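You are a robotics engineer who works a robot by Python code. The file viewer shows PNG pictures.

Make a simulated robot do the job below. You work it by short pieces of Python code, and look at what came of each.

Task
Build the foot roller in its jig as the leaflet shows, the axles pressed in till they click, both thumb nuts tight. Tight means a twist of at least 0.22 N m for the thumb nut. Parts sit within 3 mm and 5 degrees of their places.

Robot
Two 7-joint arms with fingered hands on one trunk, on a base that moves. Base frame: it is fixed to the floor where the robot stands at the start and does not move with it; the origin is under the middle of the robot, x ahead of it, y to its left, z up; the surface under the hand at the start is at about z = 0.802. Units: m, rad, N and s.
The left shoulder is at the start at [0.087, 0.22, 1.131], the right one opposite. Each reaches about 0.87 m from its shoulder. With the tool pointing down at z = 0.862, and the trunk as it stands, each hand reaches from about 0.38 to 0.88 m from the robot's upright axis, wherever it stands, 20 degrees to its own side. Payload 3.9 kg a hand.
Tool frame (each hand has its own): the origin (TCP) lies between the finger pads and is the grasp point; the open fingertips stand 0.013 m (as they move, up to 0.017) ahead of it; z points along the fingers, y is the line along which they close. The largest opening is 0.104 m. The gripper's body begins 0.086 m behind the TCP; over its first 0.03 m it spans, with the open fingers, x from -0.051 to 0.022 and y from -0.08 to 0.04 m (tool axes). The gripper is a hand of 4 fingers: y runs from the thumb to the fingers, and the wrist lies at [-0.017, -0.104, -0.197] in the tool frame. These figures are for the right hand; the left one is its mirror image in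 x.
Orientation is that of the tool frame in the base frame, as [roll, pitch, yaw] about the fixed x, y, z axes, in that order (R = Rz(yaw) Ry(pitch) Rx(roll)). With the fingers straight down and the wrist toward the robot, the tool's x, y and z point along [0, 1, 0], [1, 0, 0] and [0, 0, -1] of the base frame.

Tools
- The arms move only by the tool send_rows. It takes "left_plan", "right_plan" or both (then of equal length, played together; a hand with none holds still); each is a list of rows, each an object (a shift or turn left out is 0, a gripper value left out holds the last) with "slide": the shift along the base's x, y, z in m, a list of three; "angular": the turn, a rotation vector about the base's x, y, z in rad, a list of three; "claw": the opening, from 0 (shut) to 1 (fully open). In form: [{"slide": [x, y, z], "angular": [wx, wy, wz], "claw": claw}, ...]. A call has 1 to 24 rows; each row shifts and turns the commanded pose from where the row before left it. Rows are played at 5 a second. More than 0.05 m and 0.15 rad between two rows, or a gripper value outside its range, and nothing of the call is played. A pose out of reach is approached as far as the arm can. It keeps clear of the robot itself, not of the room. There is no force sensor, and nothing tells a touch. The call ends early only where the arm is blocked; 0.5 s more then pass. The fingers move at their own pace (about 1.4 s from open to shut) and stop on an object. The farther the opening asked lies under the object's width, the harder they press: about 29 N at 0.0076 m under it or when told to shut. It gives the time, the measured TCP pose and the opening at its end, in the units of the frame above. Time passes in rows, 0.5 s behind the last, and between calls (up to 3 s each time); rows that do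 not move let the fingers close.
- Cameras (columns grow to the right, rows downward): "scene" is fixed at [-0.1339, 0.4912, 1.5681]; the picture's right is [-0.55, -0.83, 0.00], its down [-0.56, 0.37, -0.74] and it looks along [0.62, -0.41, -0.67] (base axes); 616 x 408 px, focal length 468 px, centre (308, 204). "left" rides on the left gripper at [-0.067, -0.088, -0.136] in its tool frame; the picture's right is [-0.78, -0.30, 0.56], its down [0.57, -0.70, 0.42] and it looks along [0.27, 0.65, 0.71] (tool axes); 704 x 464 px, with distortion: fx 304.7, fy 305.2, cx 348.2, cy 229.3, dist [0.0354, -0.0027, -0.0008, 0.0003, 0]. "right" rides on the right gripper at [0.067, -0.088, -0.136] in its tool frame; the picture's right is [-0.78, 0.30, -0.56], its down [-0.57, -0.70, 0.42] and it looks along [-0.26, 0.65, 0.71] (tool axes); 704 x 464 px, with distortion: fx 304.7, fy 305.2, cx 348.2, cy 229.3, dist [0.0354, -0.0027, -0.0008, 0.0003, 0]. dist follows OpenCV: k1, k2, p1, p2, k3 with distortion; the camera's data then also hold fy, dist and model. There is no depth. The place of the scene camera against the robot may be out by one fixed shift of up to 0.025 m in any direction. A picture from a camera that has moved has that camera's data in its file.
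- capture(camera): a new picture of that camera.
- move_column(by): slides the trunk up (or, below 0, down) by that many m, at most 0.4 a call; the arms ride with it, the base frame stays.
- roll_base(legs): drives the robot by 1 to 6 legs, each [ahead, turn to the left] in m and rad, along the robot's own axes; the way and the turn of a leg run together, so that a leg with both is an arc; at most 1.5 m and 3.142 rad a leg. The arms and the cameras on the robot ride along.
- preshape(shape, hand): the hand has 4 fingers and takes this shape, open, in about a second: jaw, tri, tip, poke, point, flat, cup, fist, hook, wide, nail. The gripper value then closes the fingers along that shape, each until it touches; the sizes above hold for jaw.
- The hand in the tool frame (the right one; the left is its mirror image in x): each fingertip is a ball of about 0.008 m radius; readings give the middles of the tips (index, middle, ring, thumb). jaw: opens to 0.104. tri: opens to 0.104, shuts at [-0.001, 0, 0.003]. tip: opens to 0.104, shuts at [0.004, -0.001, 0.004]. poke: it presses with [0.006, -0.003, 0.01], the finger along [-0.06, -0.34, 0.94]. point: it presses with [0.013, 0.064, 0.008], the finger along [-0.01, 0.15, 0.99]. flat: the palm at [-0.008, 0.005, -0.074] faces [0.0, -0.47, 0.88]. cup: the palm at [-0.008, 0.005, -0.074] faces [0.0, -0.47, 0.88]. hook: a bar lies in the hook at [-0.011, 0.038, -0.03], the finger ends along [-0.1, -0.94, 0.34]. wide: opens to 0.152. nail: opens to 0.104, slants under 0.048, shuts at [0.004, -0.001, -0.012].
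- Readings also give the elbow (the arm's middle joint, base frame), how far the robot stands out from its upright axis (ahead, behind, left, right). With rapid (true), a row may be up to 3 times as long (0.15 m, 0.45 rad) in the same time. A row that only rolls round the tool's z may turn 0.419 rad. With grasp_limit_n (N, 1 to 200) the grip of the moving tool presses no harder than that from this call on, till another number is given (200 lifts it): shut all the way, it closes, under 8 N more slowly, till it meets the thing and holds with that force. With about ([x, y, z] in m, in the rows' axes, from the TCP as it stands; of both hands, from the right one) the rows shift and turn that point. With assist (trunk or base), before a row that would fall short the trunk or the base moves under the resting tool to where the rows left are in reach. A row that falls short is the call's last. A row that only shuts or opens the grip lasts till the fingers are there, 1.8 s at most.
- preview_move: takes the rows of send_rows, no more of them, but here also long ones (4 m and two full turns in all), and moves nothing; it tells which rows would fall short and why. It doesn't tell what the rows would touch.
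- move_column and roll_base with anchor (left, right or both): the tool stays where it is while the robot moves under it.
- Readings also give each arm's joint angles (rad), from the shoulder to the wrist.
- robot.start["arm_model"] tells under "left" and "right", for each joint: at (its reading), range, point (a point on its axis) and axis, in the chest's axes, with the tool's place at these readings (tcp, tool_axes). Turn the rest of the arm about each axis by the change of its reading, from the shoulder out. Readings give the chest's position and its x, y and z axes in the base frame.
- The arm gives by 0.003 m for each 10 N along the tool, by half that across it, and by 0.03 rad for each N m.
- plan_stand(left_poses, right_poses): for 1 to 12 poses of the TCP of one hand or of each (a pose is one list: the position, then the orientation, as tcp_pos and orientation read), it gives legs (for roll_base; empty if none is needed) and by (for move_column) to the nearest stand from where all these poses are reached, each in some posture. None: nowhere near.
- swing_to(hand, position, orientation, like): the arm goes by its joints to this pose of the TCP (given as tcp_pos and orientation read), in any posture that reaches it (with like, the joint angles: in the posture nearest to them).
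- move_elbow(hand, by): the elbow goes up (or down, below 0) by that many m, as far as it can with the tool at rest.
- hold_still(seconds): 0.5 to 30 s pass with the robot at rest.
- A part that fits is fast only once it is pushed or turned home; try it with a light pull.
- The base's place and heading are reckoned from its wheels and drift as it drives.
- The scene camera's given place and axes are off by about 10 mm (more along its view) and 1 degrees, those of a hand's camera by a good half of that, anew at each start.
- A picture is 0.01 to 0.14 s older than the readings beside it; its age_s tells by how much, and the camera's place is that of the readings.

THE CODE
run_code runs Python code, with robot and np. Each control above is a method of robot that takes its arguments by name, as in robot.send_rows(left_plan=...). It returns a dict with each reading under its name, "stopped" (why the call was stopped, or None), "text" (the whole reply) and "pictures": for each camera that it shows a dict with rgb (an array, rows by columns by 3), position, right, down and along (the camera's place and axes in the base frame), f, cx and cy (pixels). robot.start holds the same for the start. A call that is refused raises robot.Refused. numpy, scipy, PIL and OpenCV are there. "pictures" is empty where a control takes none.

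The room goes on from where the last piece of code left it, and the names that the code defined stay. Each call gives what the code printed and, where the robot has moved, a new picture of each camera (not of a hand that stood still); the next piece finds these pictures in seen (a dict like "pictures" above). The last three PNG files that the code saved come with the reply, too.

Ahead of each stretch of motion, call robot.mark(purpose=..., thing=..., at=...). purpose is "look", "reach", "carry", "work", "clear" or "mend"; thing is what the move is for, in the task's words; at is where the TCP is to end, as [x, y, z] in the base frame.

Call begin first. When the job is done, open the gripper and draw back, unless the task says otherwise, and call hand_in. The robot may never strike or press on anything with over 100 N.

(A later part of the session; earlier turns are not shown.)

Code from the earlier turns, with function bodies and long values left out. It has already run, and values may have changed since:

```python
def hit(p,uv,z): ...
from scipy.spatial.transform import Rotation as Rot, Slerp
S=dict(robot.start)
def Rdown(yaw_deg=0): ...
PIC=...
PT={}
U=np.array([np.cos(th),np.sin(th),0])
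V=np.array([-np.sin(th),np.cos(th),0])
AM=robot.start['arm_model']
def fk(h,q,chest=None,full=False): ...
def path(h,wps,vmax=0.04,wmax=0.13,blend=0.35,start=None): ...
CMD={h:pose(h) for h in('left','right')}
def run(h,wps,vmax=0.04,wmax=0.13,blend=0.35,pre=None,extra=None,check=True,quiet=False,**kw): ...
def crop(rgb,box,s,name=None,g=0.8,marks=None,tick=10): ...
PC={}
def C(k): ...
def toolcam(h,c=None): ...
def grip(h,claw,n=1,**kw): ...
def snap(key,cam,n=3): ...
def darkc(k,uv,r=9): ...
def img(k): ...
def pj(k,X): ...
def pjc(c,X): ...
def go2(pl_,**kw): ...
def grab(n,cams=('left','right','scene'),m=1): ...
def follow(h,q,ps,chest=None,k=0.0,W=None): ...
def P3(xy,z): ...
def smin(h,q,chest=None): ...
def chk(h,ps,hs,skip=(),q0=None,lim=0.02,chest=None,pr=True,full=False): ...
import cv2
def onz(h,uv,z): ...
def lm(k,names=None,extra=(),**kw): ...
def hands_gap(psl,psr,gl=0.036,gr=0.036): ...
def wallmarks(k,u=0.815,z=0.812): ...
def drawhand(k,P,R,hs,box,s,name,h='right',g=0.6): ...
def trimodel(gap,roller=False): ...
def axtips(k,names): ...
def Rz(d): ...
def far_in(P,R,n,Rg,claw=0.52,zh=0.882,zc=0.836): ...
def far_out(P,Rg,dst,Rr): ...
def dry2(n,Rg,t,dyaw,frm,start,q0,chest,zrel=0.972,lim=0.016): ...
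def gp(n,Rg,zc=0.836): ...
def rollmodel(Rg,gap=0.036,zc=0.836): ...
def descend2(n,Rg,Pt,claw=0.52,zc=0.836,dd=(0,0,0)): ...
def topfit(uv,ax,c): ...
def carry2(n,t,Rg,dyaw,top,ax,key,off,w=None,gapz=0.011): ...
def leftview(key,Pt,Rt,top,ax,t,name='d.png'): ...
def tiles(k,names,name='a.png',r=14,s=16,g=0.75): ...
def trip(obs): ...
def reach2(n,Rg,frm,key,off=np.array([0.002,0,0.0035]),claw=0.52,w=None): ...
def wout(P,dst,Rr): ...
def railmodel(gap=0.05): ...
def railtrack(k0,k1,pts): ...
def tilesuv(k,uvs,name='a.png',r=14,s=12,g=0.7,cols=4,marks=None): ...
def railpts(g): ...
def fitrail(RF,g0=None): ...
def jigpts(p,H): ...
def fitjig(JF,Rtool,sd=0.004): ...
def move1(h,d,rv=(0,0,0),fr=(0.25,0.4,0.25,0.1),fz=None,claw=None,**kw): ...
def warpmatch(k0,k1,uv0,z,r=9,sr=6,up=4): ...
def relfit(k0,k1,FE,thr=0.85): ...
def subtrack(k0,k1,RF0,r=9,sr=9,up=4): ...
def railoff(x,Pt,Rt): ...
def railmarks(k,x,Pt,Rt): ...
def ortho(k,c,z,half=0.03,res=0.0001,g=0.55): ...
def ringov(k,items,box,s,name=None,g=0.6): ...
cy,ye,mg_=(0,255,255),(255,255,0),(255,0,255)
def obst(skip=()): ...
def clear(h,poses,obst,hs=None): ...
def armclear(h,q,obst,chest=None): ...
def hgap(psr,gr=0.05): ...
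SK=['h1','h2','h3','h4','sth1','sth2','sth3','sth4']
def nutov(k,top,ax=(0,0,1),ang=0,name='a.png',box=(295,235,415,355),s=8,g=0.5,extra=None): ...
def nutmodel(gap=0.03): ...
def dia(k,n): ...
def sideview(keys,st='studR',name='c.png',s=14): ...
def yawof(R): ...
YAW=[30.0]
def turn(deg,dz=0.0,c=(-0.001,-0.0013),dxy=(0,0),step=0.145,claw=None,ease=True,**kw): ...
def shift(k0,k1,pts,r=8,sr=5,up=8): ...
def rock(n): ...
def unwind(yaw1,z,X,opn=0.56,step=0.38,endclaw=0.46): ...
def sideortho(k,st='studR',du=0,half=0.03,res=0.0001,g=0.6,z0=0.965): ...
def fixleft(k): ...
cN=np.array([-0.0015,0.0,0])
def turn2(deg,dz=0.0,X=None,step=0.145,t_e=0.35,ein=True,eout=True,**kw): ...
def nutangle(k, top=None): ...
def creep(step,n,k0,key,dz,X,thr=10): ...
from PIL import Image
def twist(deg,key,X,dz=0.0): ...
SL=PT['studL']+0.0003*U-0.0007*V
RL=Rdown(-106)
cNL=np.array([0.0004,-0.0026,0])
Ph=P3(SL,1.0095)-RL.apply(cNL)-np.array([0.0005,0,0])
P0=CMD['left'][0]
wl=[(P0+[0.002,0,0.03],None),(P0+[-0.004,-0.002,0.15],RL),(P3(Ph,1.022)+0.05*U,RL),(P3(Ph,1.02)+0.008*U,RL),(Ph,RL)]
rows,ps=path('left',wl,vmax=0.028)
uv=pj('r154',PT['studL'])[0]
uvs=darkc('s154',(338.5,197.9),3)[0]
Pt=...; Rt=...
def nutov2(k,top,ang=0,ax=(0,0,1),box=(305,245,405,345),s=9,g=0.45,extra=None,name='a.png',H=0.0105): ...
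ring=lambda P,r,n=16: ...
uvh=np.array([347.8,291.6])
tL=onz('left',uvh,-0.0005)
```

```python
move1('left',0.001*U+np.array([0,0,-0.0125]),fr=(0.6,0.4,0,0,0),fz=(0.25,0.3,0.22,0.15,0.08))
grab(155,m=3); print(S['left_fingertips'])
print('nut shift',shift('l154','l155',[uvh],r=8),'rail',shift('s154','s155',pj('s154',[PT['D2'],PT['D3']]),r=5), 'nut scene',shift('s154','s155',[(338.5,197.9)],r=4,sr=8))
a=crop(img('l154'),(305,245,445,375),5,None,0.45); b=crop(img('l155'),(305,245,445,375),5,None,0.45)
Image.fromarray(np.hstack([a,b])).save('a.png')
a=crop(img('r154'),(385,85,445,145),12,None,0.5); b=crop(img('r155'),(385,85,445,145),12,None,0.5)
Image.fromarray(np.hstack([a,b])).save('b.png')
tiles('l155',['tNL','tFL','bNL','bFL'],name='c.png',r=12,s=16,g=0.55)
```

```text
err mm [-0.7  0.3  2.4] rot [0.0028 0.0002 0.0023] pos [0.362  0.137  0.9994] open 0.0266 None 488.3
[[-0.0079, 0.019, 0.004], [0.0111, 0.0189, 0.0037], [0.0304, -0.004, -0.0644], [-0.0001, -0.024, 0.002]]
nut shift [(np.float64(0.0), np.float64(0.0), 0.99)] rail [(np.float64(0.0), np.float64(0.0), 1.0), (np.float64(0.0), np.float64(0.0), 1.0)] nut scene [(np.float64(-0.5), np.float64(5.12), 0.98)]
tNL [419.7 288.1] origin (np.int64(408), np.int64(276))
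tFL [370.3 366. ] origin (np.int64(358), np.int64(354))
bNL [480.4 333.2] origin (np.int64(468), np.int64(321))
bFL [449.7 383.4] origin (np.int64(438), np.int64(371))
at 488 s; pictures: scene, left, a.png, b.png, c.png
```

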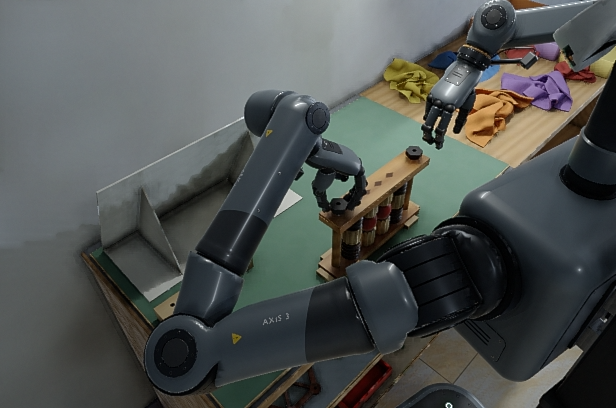

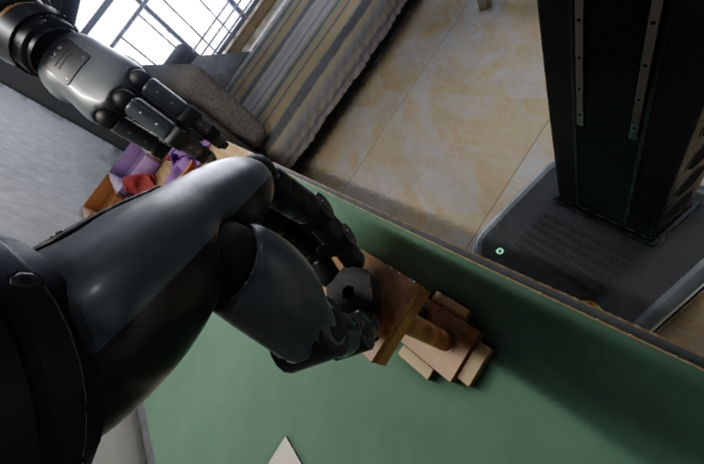

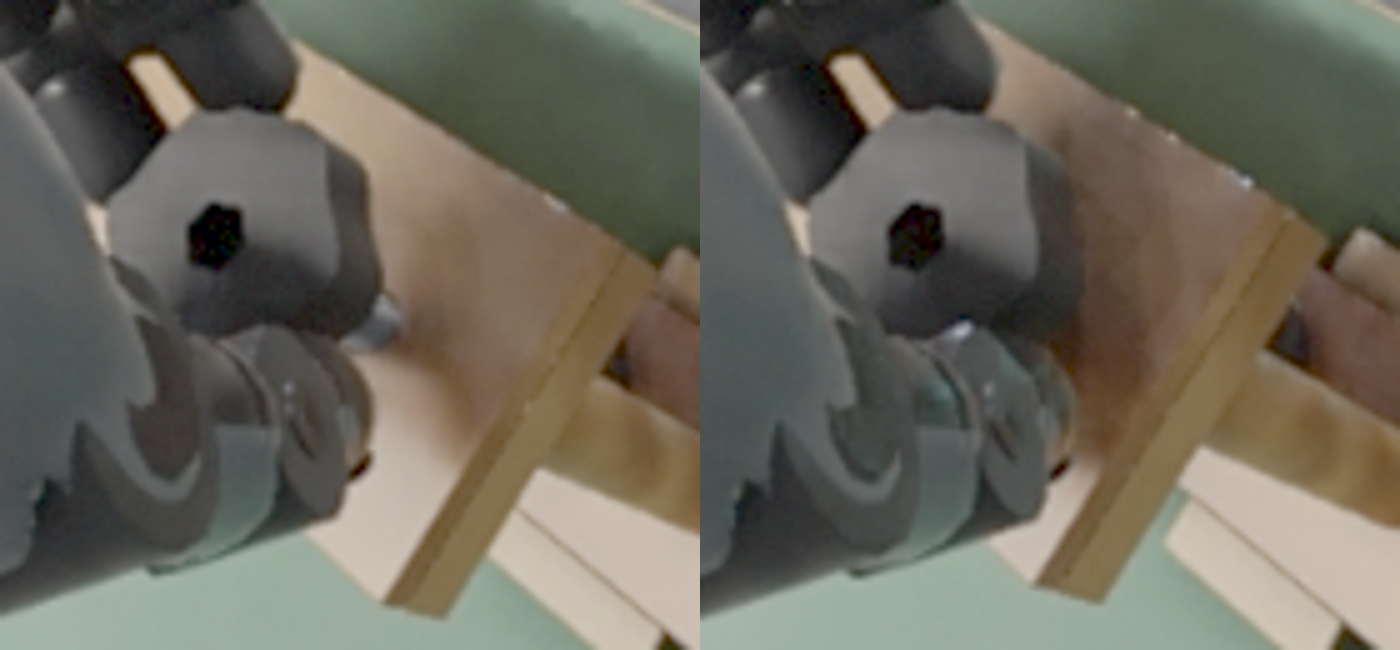

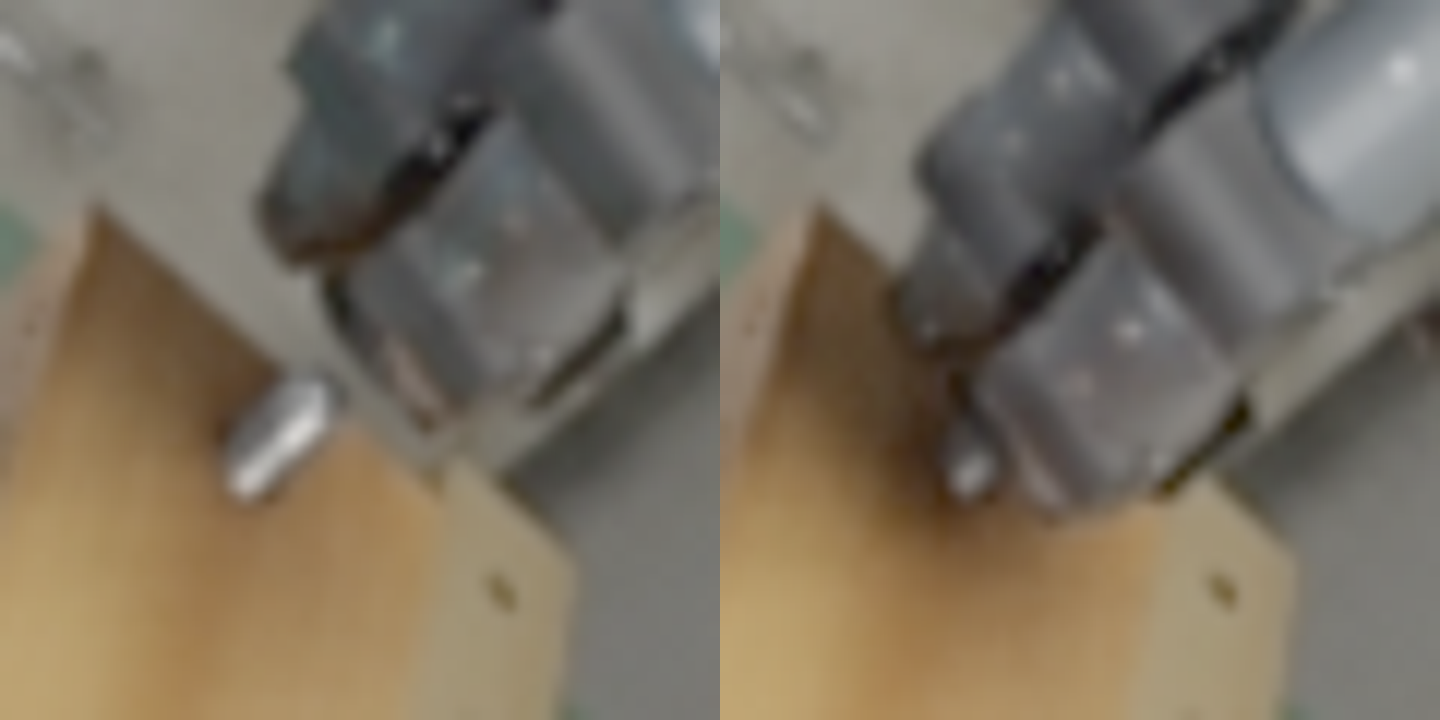

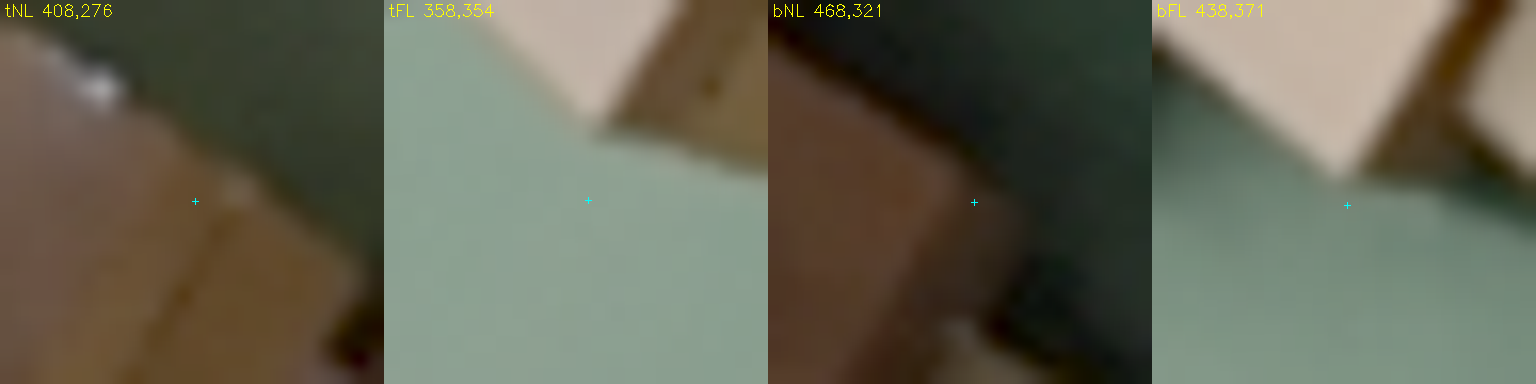

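```python
robot.mark(purpose='work',thing='left thumb nut',at=[0.363,0.137,0.995])
cL=np.array([0.0005,-0.001,0]); P,R=CMD['left']; a=np.radians(-34); R1=Rot.from_rotvec([0,0,a])*R
d=R.apply(cL)-R1.apply(cL)+np.array([0,0,-0.0052])
chk('left',[(P,R),(P+d,R1)],trimodel(0.03),skip=list(SK)+['nutL'],lim=0.03)
move1('left',d,rv=(0,0,a),fr=(0.08,0.2,0.22,0.22,0.19,0.09),fz=(0.25,0.3,0.2,0.12,0.08,0.05))
grab(156,m=3); print(S['left_fingertips'])
print('nut shift',shift('l154','l156',[uvh],r=8),'rail',shift('s154','s156',pj('s154',[PT['D2'],PT['D3']]),r=5), 'nut scene',shift('s154','s156',[(338.5,197.9)],r=3,sr=10))
a=crop(img('l155'),(305,245,445,375),5,None,0.45); b=crop(img('l156'),(305,245,445,375),5,None,0.45)
Image.fromarray(np.hstack([a,b])).save('a.png')
a=crop(img('r155'),(385,85,445,145),12,None,0.5); b=crop(img('r156'),(385,85,445,145),12,None,0.5)
Image.fromarray(np.hstack([a,b])).save('b.png')
a=crop(img('s155'),(314,180,364,235),14,None,0.6); b=crop(img('s156'),(314,180,364,235),14,None,0.6)
Image.fromarray(np.hstack([a,b])).save('c.png')
```

```text
l 1 rows mg 0.15 q6 @ 0 err 0.0 sig 0.457 fore (0.144, 'plate') {'postL': (0.026, 15), 'studL': (0.009, 15), 'top': (0.004, 5)} [0.7, 1.0, -0.3, 2.24, 2.17, -1.86, -1.03] E [0.25, 0.44, 1.04]
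err mm [-1.2  1.1  5.1] rot [-0.008  -0.006  -0.0013] pos [0.3612 0.1383 0.9969] open 0.025 None 489.7
[[-0.0079, 0.019, 0.004], [0.0113, 0.0187, 0.0042], [0.0304, -0.004, -0.0644], [-0.0012, -0.0241, 0.0034]]
nut shift [(np.float64(0.62), np.float64(-1.38), 0.61)] rail [(np.float64(0.0), np.float64(0.0), 1.0), (np.float64(0.0), np.float64(0.0), 1.0)] nut scene [(np.float64(-0.38), np.float64(6.25), 0.81)]
at 490 s; pictures: scene, left, a.png, b.png, c.png
```

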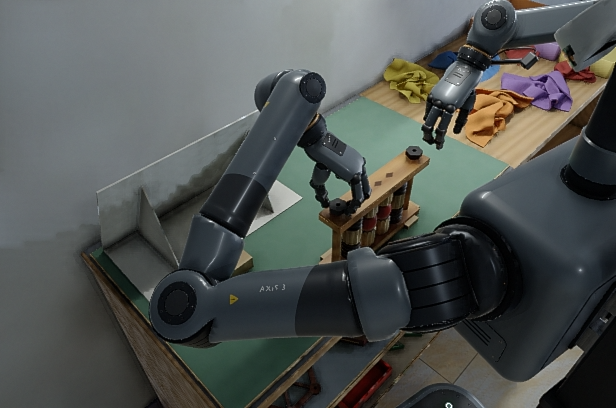

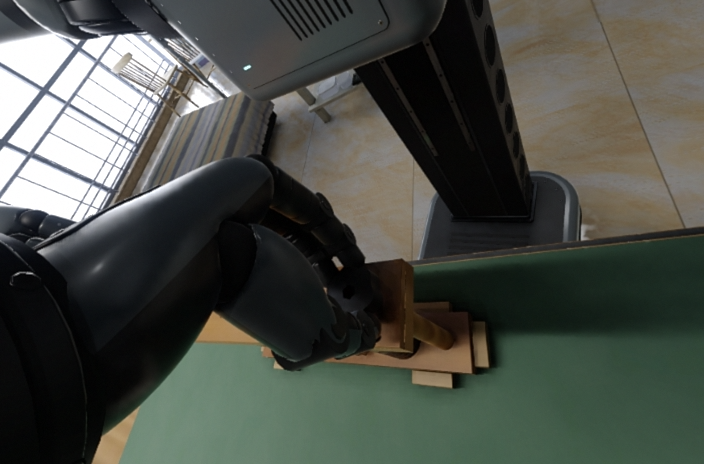

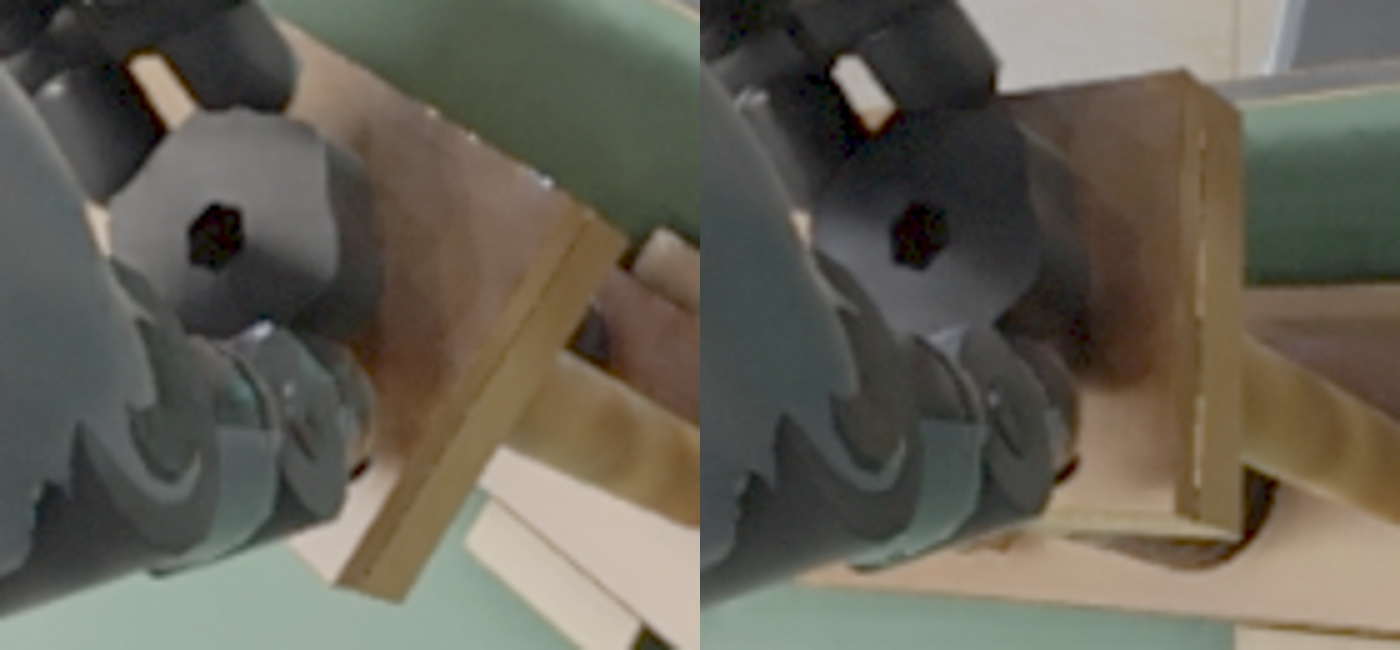

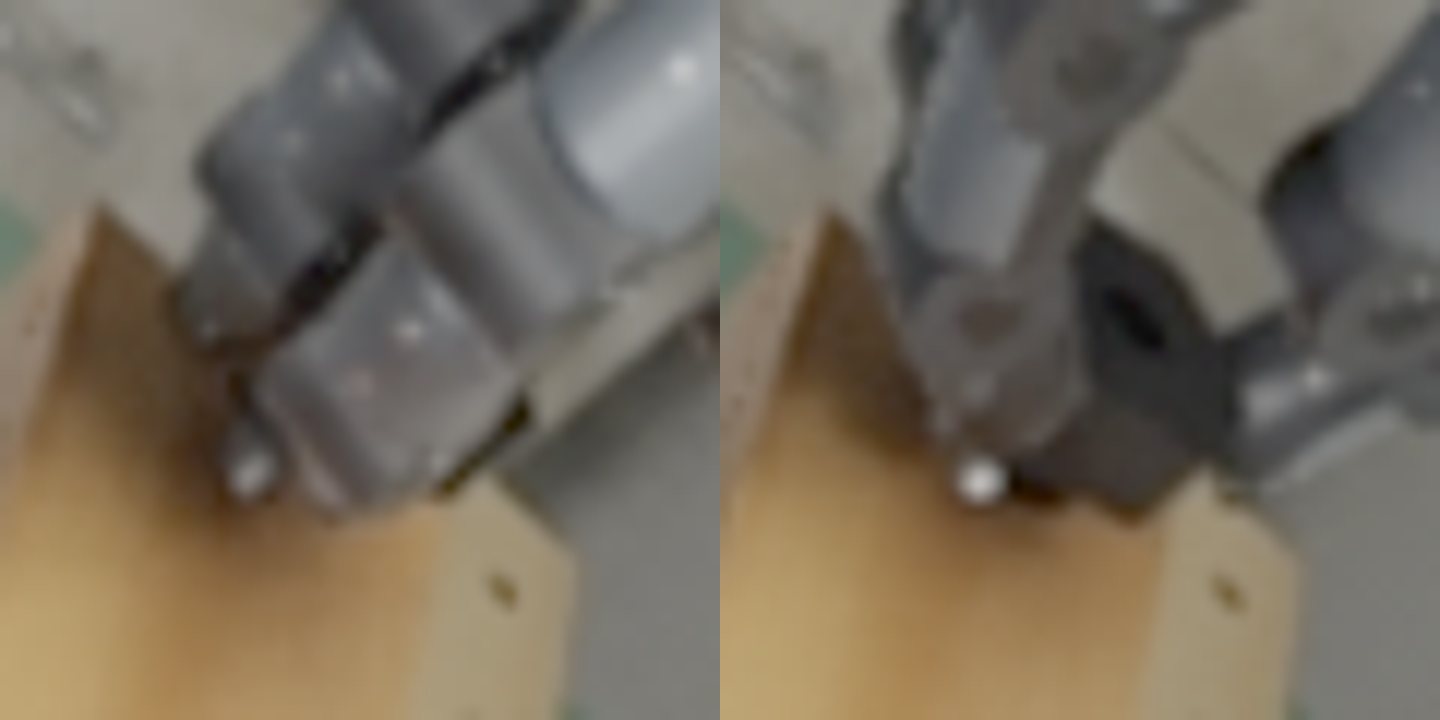

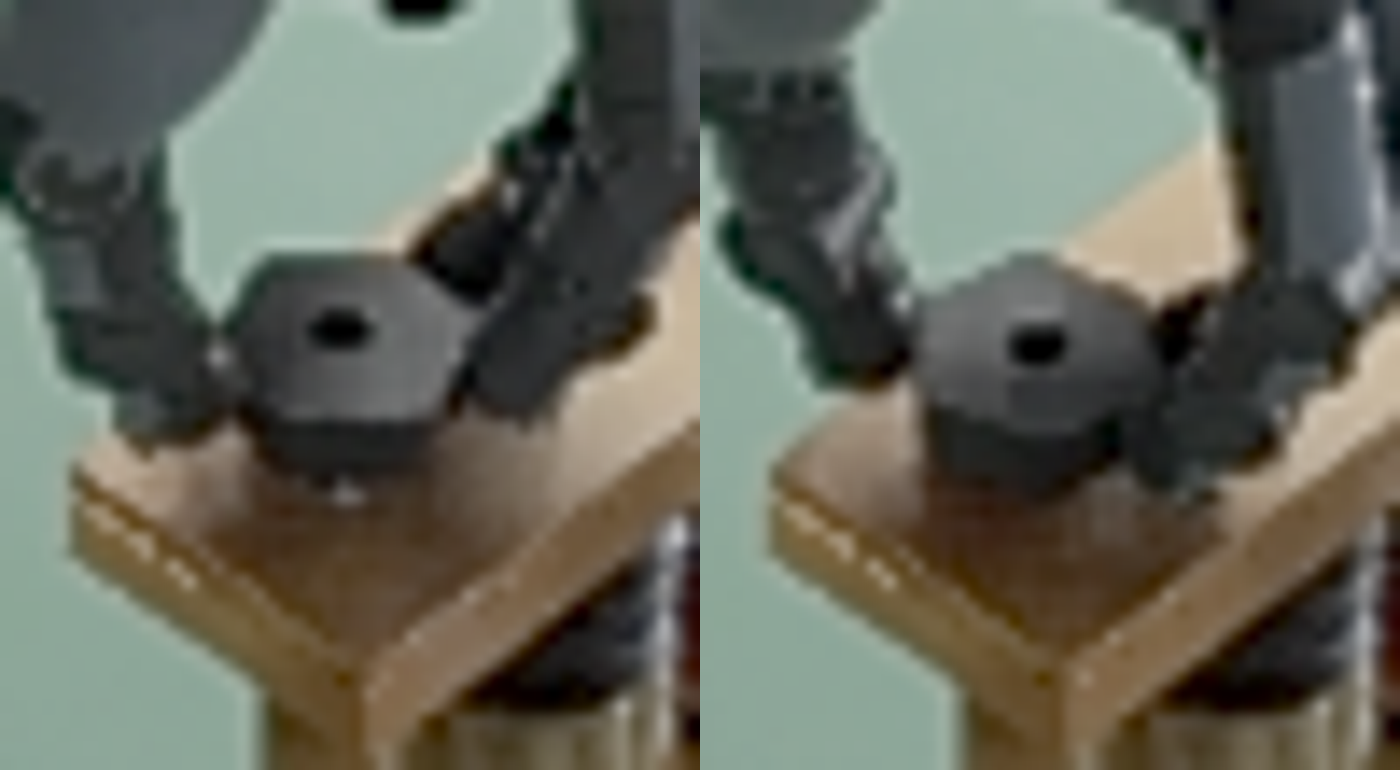

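```python
qR=np.array(S['right_joint angles']); XLc=P3(PT['studL'],1.0)+0.0003*U-0.0007*V-np.array([0.002,-0.0005,0])
def rpath(y0,y1,wps,step=0.3):
    """right hand: position along wps, yaw from y0 to y1"""
    n=int(np.ceil(abs(np.radians(y1-y0))/step))+1; wt=np.ones(n); wt[0]=wt[-1]=0.5; f=np.concatenate([[0],np.cumsum(wt)/wt.sum()])
    T=[w[0] for w in wps]; Pa=np.array([w[1] for w in wps])
    ps=[(np.array([np.interp(t,T,Pa[:,k]) for k in range(3)]),Rdown(y0+(y1-y0)*t)) for t in f]
    return ps
for y1 in (20,40,60,70):
    ps=rpath(-263,y1,[(0,CMD['right'][0]),(0.3,CMD['right'][0]+[0.0,0.03,0.015]),(0.9,P3(XLc,1.035)),(1,P3(XLc,1.025))])
    print(y1,end=' '); q1=chk('right',ps,trimodel(0.05),skip=list(SK)+['nutL'],lim=0.03)
    ps2=[ps[-1]]+[(P3(XLc,0.996),Rdown(y)) for y in np.arange(y1,-305,-10)]
    qs=follow('right',q1,ps2); rg=np.array(AM['right']['range'])
    if y1==60:
        for p_,q_,y in zip(ps2[1:],qs,np.arange(y1,-305,-10)):
            if y%20==0: print(y,np.round(q_,2),round(np.minimum(q_-rg[:,0],rg[:,1]-q_).min(),2),smin('right',q_),np.round(np.array(fk('right',q_,None,full=True)[2])[3],2),hands_gap([(np.array([0.365,0.355,0.885]),Rdown(-103))],[p_],0.05,0.05))
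```

```text
20 r 18 rows mg 0.09 q6 @ 9 err 0.0 sig 0.459 fore (0.199, 'studL') {} [2.08, 0.63, -1.43, 1.96, -1.7, 1.27, -1.62] E [0.33, -0.24, 1.32]
40 r 19 rows mg 0.1 q6 @ 9 err 0.0 sig 0.406 fore (0.2, 'studL') {} [1.97, 0.73, -1.39, 2.0, -1.7, 1.08, -2.01] E [0.34, -0.27, 1.29]
60 r 20 rows mg 0.1 q6 @ 9 err 0.0 sig 0.371 fore (0.202, 'studL') {} [1.84, 0.79, -1.35, 1.98, -1.58, 0.93, -2.5] E [0.35, -0.3, 1.26]
60 [ 1.81  0.77 -1.4   1.99 -1.65  0.89 -2.46] 0.52 0.348 [ 0.35 -0.3   1.25] [0.126]
40 [ 1.92  0.7  -1.42  2.02 -1.78  1.06 -1.96] 0.49 0.393 [ 0.35 -0.27  1.28] [0.13]
20 [ 2.01  0.59 -1.44  1.98 -1.79  1.27 -1.57] 0.53 0.456 [ 0.34 -0.23  1.3 ] [0.14]
0 [ 2.08  0.47 -1.45  1.88 -1.73  1.47 -1.27] 0.54 0.489 [ 0.34 -0.19  1.3 ] [0.146]
-20 [ 2.11  0.35 -1.47  1.74 -1.62  1.64 -1.  ] 0.37 0.483 [ 0.33 -0.16  1.3 ] [0.146]
-40 [ 2.12  0.25 -1.5   1.59 -1.5   1.78 -0.76] 0.23 0.46 [ 0.33 -0.13  1.29] [0.138]
-60 [ 2.1   0.17 -1.52  1.42 -1.37  1.89 -0.53] 0.12 0.427 [ 0.33 -0.11  1.28] [0.132]
-80 [ 2.07  0.12 -1.55  1.27 -1.23  1.97 -0.28] 0.04 0.391 [ 0.33 -0.1   1.26] [0.127]
-100 [ 2.02  0.09 -1.57  1.16 -1.08  2.01 -0.01] 0.0 0.358 [ 0.34 -0.09  1.25] [0.126]
-120 [ 1.97  0.09 -1.59  1.09 -0.93  2.    0.28] 0.01 0.337 [ 0.34 -0.1   1.24] [0.129]
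-140 [ 1.91  0.14 -1.59  1.08 -0.8   1.93  0.58] 0.08 0.332 [ 0.35 -0.11  1.22] [0.137]
-160 [ 1.86  0.22 -1.58  1.14 -0.7   1.8   0.88] 0.21 0.344 [ 0.36 -0.14  1.22] [0.146]
-180 [ 1.82  0.33 -1.58  1.25 -0.63  1.61  1.17] 0.4 0.366 [ 0.37 -0.17  1.22] [0.142]
-200 [ 1.79  0.46 -1.58  1.39 -0.6   1.39  1.45] 0.62 0.393 [ 0.37 -0.21  1.22] [0.132]
-220 [ 1.79  0.58 -1.6   1.56 -0.61  1.14  1.73] 0.87 0.418 [ 0.37 -0.25  1.23] [0.127]
-240 [ 1.84  0.7  -1.65  1.72 -0.64  0.88  2.05] 0.8 0.432 [ 0.36 -0.27  1.25] [0.123]
-260 [ 1.97  0.78 -1.76  1.86 -0.71  0.63  2.42] 0.58 0.406 [ 0.34 -0.29  1.29] [0.121]
-280 [ 2.23  0.78 -1.96  1.97 -0.78  0.39  2.88] 0.13 0.334 [ 0.31 -0.27  1.34] [0.124]
-300 [ 2.64  0.62 -2.27  2.1  -0.44  0.13  3.  ] 0.0 0.383 [ 0.23 -0.21  1.42] [0.126]
70 r 21 rows mg 0.1 q6 @ 9 err 0.0 sig 0.371 fore (0.202, 'top') {} [1.76, 0.8, -1.33, 1.94, -1.48, 0.9, -2.78] E [0.35, -0.31, 1.24]
at 490 s; pictures: none, as the robot has not moved
```

```python
PLpark=np.array([0.365,0.355,0.888])
Pl=CMD['left'][0]
wl=[(Pl+[0,0.002,0.03],None,0.5),(np.array([0.36,0.21,1.028]),Rdown(-128),0.5),(np.array([0.362,0.30,0.97]),Rdown(-112),0.5),(PLpark,Rdown(-103),0.5)]
rl,pl=path('left',wl,vmax=0.035,blend=0.25)
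rl=[{'claw':0.5,'slide':[0,0,0]}]+rl; pl=[pl[0]]+pl
chk('left',pl,trimodel(0.05),skip=list(SK)+['nutL'],lim=0.03)
y1=52; Rg=Rdown(y1); Pg=P3(XLc,0.9945)-Rg.apply(cN); P0,R0=CMD['right']
nroll=11; ymid=y1-74; aroll=np.radians(ymid+263); wt=np.ones(nroll); wt[0]=0.6; wt[-1]=0.7; wt=wt/wt.sum()
rr=[{'angular':[0,0,float(aroll*w)],'claw':0.5} for w in wt]; pr=[(P0,R0)]+[(P0,Rot.from_rotvec([0,0,aroll*c])*R0) for c in np.cumsum(wt)]
r2,p2=path('right',[(P3(Pg,1.027)-0.03*V,Rdown(y1-10),0.5),(P3(Pg,1.02),Rdown(y1-3),0.5),(Pg,Rg,0.46)],vmax=0.04,wmax=0.14,blend=0.25,start=pr[-1])
rr+=r2; pr+=p2[1:]
print(len(rl),len(rr),max(np.linalg.norm(r['angular']) for r in rr[:nroll]),max(np.linalg.norm(r['angular']) for r in r2))
chk('right',pr,trimodel(0.05),skip=list(SK)+['nutL'],lim=0.03)
print(hands_gap(pl,pr,0.05,0.05))
print([np.round(p[0],3).tolist() for p in pr[-6:]])
rl2=rl+[{'slide':[0,0,0]}]*(len(rr)-len(rl))
print(robot.preview_move(left_plan=rl2,right_plan=rr)['text'][:600])
```

```text
l 11 rows mg 0.18 q6 @ 2 err 0.0 sig 0.274 fore (0.1, 'plate') {'studL': (0.019, 15), 'top': (0.004, 5)} [-0.23, 1.29, 0.31, 2.1, 2.02, -1.64, -1.34] E [0.06, 0.5, 1.06]
11 22 0.408373155078285 0.13284337689159775
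r 22 rows mg 0.06 q4 @ 10 err 0.0 sig 0.332 fore (0.175, 'top') {'studL': (0.021, 5), 'studR': (0.021, 0), 'top': (0.007, 5)} [1.98, 0.75, -1.52, 2.01, -1.66, 0.86, -2.22] E [0.34, -0.28, 1.29]
[0.163 0.162 0.166 0.186 0.228 0.239 0.238 0.254 0.29  0.319 0.353 0.382 0.373 0.356 0.342 0.323 0.293 0.259 0.226 0.194 0.162 0.133 0.125]
[[0.373, 0.022, 1.025], [0.37, 0.053, 1.025], [0.368, 0.083, 1.026], [0.365, 0.114, 1.025], [0.361, 0.138, 1.011], [0.36, 0.14, 0.994]]
every row is in reach
left fingertips at the last pose, as now bent (base frame): [[0.352, 0.338, 0.886], [0.371, 0.335, 0.886], [0.394, 0.352, 0.954], [0.369, 0.379, 0.887]]
right fingertips at the last pose, as now bent (base frame): [[0.374, 0.173, 0.994], [0.39, 0.159, 0.994], [0.381, 0.116, 1.052], [0.34, 0.113, 0.995]]
at 490 s; pictures: scene
```

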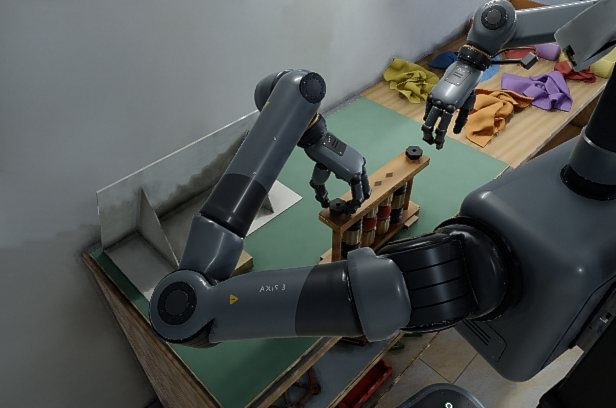

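```python
robot.mark(purpose='reach',thing='left thumb nut',at=Pg.tolist())
rl3=[{'claw':0.5,'slide':[0,0,0]}]*2+rl
rr=rr[:nroll]; pr=pr[:nroll+1]
r2,p2=path('right',[(P3(Pg,1.028)-0.03*V,Rdown(y1-10),0.5),(P3(Pg,1.024),Rdown(y1-3),0.5),(P3(Pg,0.9985),Rg,0.5)],vmax=0.04,wmax=0.14,blend=0.25,start=pr[-1])
rr+=r2+[{'slide':[0,0,-0.004],'claw':0.46}]; pr+=p2[1:]+[(Pg,Rg)]
rl3+=[{'slide':[0,0,0]}]*(len(rr)-len(rl3)); print(len(rr),[np.round(p[0],3).tolist() for p in pr[-6:]])
t=robot.preview_move(left_plan=rl3,right_plan=rr)['text'].split('\n')[0]; print(t); assert t.startswith('every row')
go2((rl3,rr,pl,pr)); YAW[0]=y1
grab(157,m=3); print(nutangle('r157'))
print('rail',shift('s154','s157',pj('s154',[PT['D2'],PT['D3']]),r=5))
crop(img('r157'),(265,215,425,385),5,'a.png',0.5)
uv=pj('l157',PT['studL'])[0]; crop(img('l157'),(uv[0]-60,uv[1]-60,uv[0]+60,uv[1]+60),7,'b.png',0.6)
```

```text
23 [[0.37, 0.053, 1.026], [0.368, 0.083, 1.027], [0.365, 0.114, 1.027], [0.361, 0.138, 1.015], [0.36, 0.14, 0.999], [0.36, 0.14, 0.994]]
every row is in reach
stopped None t 494.7
left [0.3649 0.3545 0.8914] err [-0.1 -0.5  3.4] [-0.004 -0.005 -0.006] 0.0524 [-0.291, 1.401, 0.312, 2.1, 2.094, -1.552, -1.386]
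right [0.3612 0.1396 0.9997] err [ 1.1 -0.7  5.2] [ 0.001 -0.005 -0.001] 0.0483 [2.028, 0.759, -1.557, 2.014, -1.634, 0.82, -2.215]
(-26, array([ 1.7, -3.8, -1.7]))
rail [(np.float64(0.0), np.float64(0.0), 1.0), (np.float64(0.0), np.float64(0.0), 1.0)]
at 495 s; pictures: scene, right, left, a.png, b.png
```

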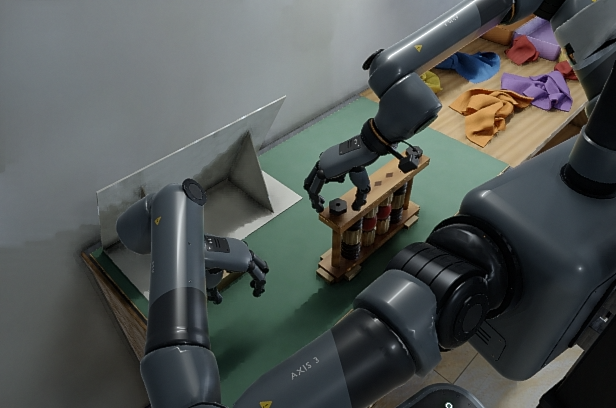

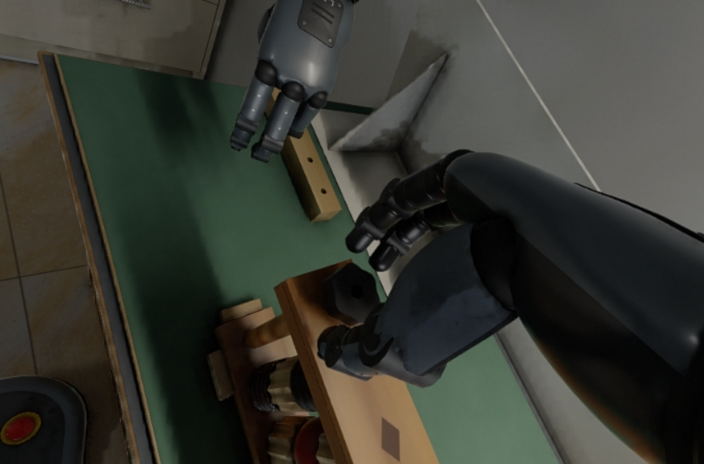

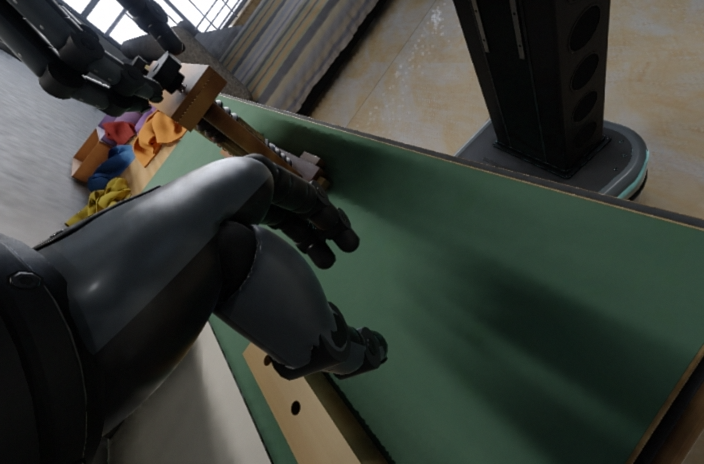

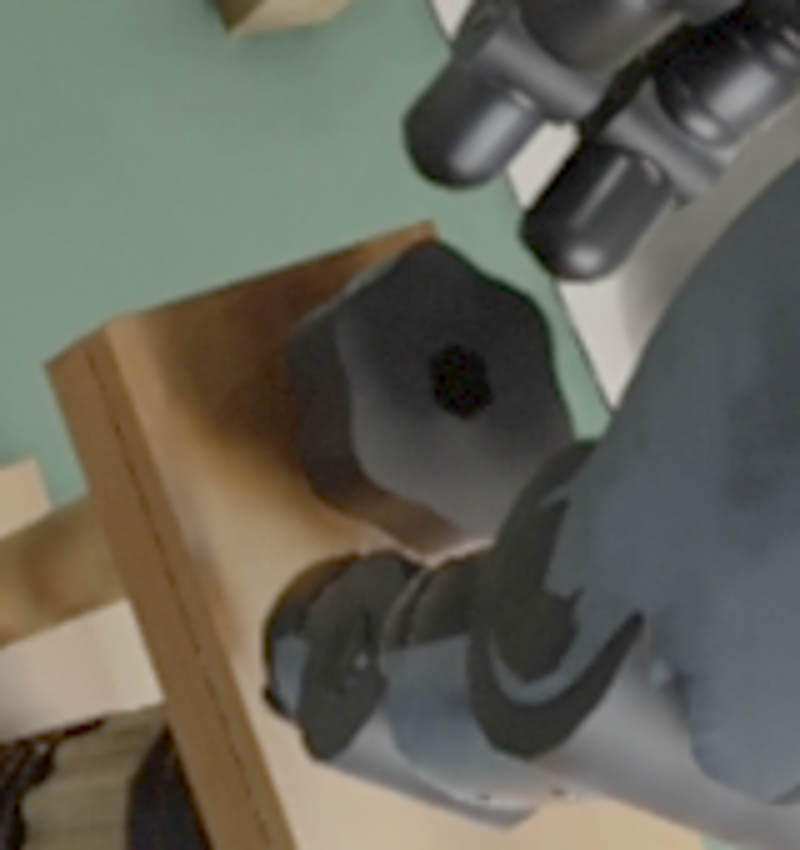

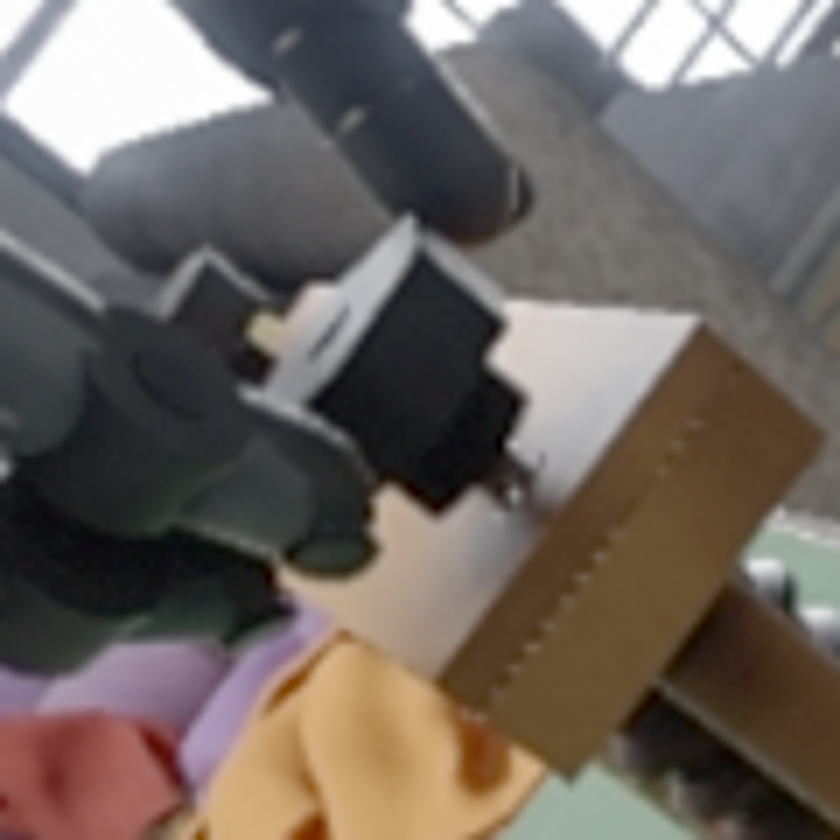

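```python
uvD=darkc('r157',(390,438),24)[0]; print(uvD,pj('r157',[PT['D1'],PT['tNL'],PT['tFL']]))
Pt,Rt=lm('r157',[],extra=[('tNL',(285.5,278.9),0.7),('tFL',(350.8,258.9),0.7),('D1',(390.3,438.2),1.5)])
N=hit(C('r157'),(356.7,290.5),0.9988); tN=Rt.inv().apply(N-Pt); print(N,tN,Pt,'rel stud',(N-PT['studL'])*1000)
print('cmd axis',CMD['right'][0]+CMD['right'][1].apply(tN),XLc)
# left side view: fit its pose on the rail's end corners
tiles('l157',['tNL','tFL'],name='c.png',r=12,s=16,g=0.6)
rows=[{'angular':[0,0,float(np.radians(-20))]} for _ in range(17)]
pv=robot.preview_move(right_plan=rows); print(pv['text'][:700])
```

```text
[390.0613 439.1507] [[391.7722 432.1102]
 [288.2217 272.7973]
 [354.0202 253.5475]]
r157 [] maxres 1.27 true-cmd [2.8 0.8 7.3] [ 0.0035 -0.0059 -0.0019]
[0.3632 0.1402 0.9988] [-0.0007 -0.0006  0.003 ] [0.363  0.1411 1.0018] rel stud [ 0.3313  0.6881 11.3773]
cmd axis [0.3604 0.1394 0.9915] [0.3613 0.1394 1.    ]
tNL [208.5  66.7] origin (np.int64(197), np.int64(55))
tFL [169.6 119.6] origin (np.int64(158), np.int64(108))
every row is in reach
right fingertips at the last pose, as now bent (base frame): [[0.362, 0.174, 0.995], [0.382, 0.167, 0.995], [0.388, 0.124, 1.053], [0.351, 0.109, 0.996]]
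at 495 s; pictures: scene, c.png
```

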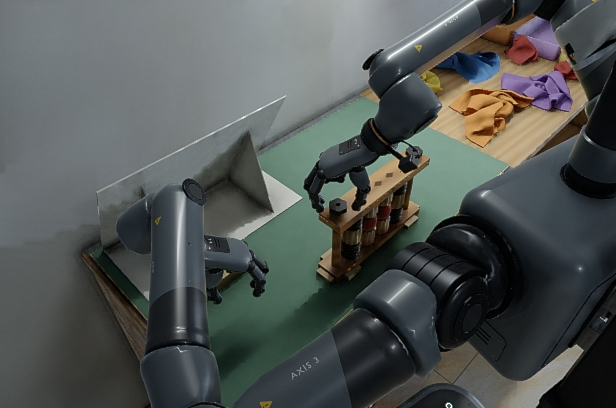

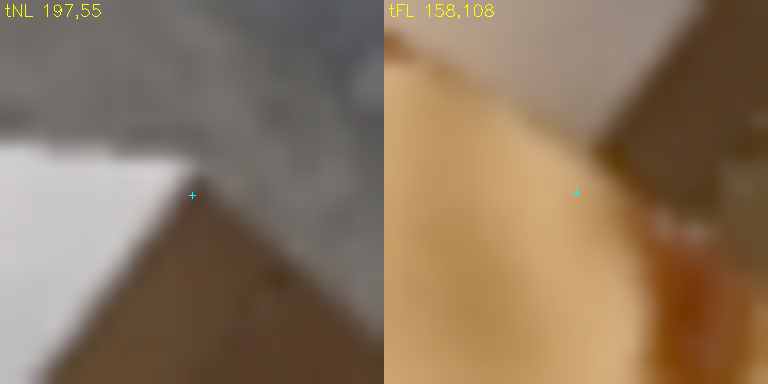

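```python
lm('l157',[],extra=[('tNL',(209.0,64.6),0.5),('tFL',(170.6,116.9),0.5)])
XL=np.array([0.3607,0.1394,1.0]); baseL=dict(PIC['l157'][1])
def fixL(k):
    cam,q=PIC[k]; q=dict(q)
    for f_ in ('position','right','down','along'): q[f_]=baseL[f_]
    PIC[k]=(cam,q); PC[k]=PC['l157']
def rock2(n):
    k='l%d'%n; fixL(k)
    b=shift('l157',k,[(209,66),(226,82),(189,131)],r=6); c=shift('l157',k,[(500,135)],r=14,sr=3)
    print('rail U mm',[(round(float((np.array(x[:2])-c[0][:2])@np.array([-0.59,0.81])/1.2),1),x[2]) for x in b],'cam',c)
def side(ks,name='b.png'):
    Image.fromarray(np.hstack([sideortho(k,st='studL',half=0.025) for k in ks])).save(name)
robot.mark(purpose='work',thing='left thumb nut',at=[0.362,0.140,0.993])
P,R=CMD['right']; move1('right',P3(XL,P[2]-0.0048)-R.apply(cN)-P,fr=(0.6,0.4))
grip('right',0.0,grasp_limit_n=10)
snap('r158_0','right',2); print(nutangle('r158_0'))
turn2(-165,dz=-0.001,X=XL)
grab(158,m=2); rock2(158); print(nutangle('r158'),S['right_fingertips'])
side(['l157','l158'])
Image.fromarray(np.hstack([crop(img(k),(285,215,425,365),5,None,0.5) for k in ('r158_0','r158')])).save('a.png')
```

```text
l157 [] maxres 0.36 true-cmd [1.5 1.  3.6] [-0.0072 -0.0047 -0.0053]
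err mm [ 0.7 -1.2  4.7] rot [ 0.0024 -0.0044 -0.0034] pos [0.3602 0.1391 0.9944] open 0.0484 None 495.5
opening 0.028 tips [[0.0088, 0.0204, 0.0041], [-0.0115, 0.021, 0.0041], [-0.0297, -0.0069, -0.0588], [0.0007, -0.0232, 0.0036]] err [ 0.6 -1.3  4.6] None 497.2
(-18, array([-1.7, -0.4, -1.7]))
yaw -113 21 rows 4.6 s err [ 2.2 -0.3  5.3] rot [-0.0069  0.0007  0.0004] z 0.994 open 0.0283 q [2.108, 0.08, -1.744, 1.117, -0.824, 1.92, 0.105] None
rail U mm [(-0.1, 1.0), (0.0, 1.0), (0.0, 1.0)] cam [(np.float64(0.0), np.float64(-0.12), 1.0)]
(-20, array([-1.1, -0.5, -1.7])) [[0.0091, 0.0199, 0.003], [-0.0116, 0.0201, 0.0049], [-0.0301, -0.004, -0.0639], [0.0007, -0.0235, 0.0018]]
at 502 s; pictures: scene, right, b.png, a.png
```

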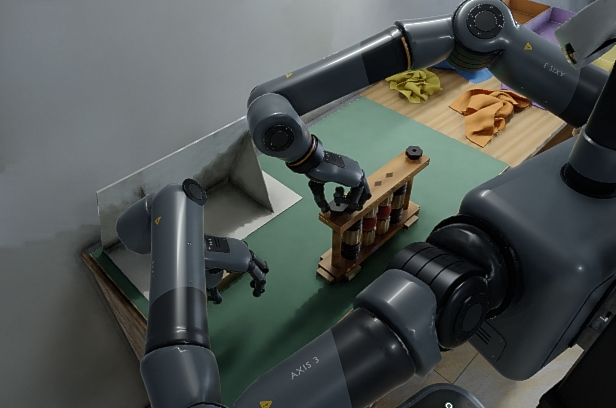

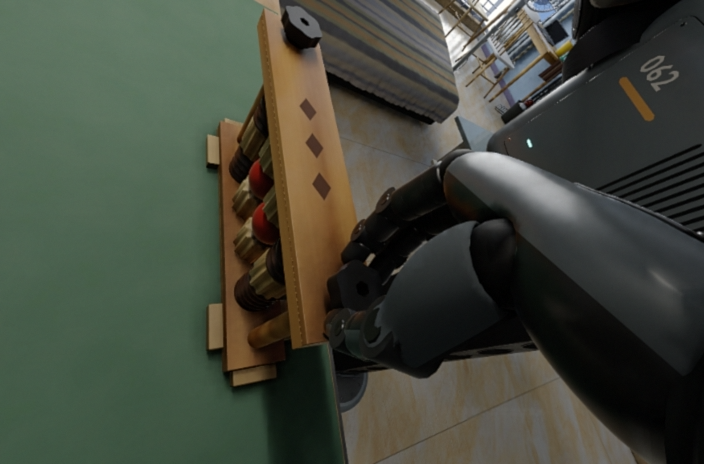

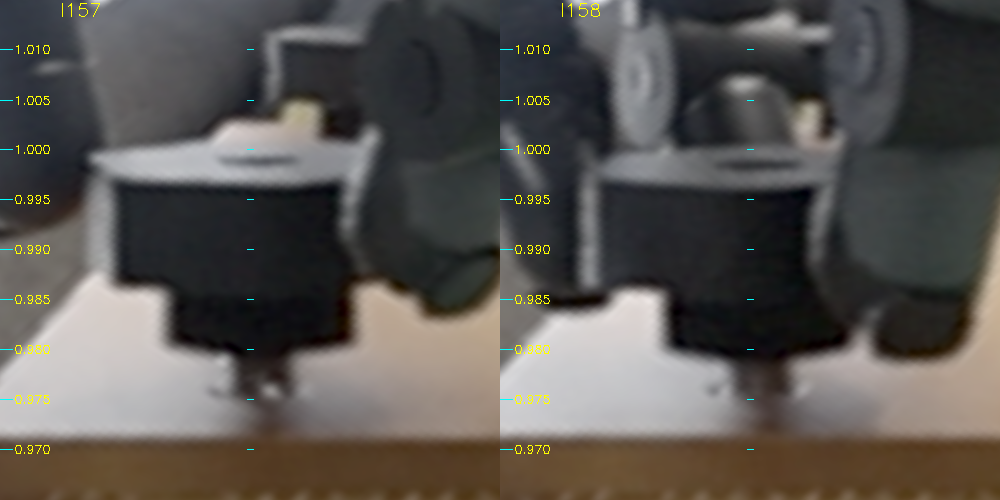

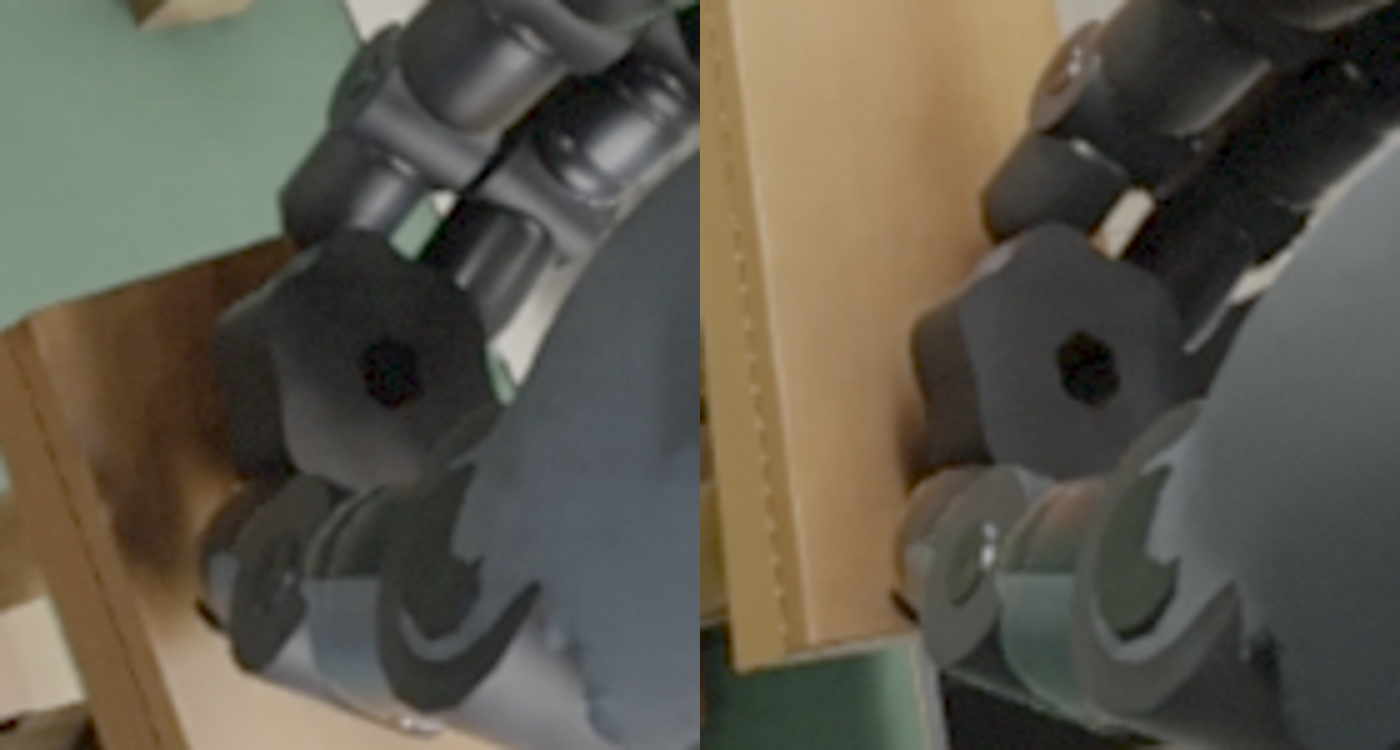

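```python
robot.mark(purpose='work',thing='left thumb nut',at=[0.362,0.140,0.993])
turn2(-165,dz=-0.0005,X=XL,ein=False)
grab(159,m=2); rock2(159); print(nutangle('r159'),S['right_fingertips'])
TOT=34+330
unwind(48,CMD['right'][0][2]+0.001,XL)
grab(160,m=2); rock2(160); print(nutangle('r160'))
side(['l157','l159','l160'])
Image.fromarray(np.hstack([crop(img(k),(285,215,425,365),5,None,0.5) for k in ('r159','r160')])).save('a.png')
```

```text
yaw -278 21 rows 4.5 s err [ 0.9 -0.3  4.7] rot [ 0.002   0.0027 -0.008 ] z 0.9929 open 0.0266 q [2.381, 0.726, -2.15, 2.049, -0.276, 0.26, 2.417] None
rail U mm [(-0.2, 1.0), (-0.2, 1.0), (-0.2, 1.0)] cam [(np.float64(-0.12), np.float64(0.12), 0.99)]
(-20, array([-0.4, -1.1, -1.7])) [[0.0095, 0.0197, 0.0043], [-0.0116, 0.0201, 0.0049], [-0.0301, -0.004, -0.0639], [0.0015, -0.0233, 0.003]]
yaw 48 18 rows 5.4 s err [ 2.9 -1.4  5.4] rot [-0.0031 -0.0026  0.0014] z 0.9946 open 0.0468 q [2.007, 0.738, -1.527, 2.019, -1.689, 0.887, -2.115] E [0.3359, -0.2716, 1.3022] None
rail U mm [(0.2, 0.99), (0.1, 1.0), (0.1, 1.0)] cam [(np.float64(0.0), np.float64(0.0), 0.99)]
(-46, array([-0.3, -1.9, -1.7]))
at 512 s; pictures: scene, right, b.png, a.png
```

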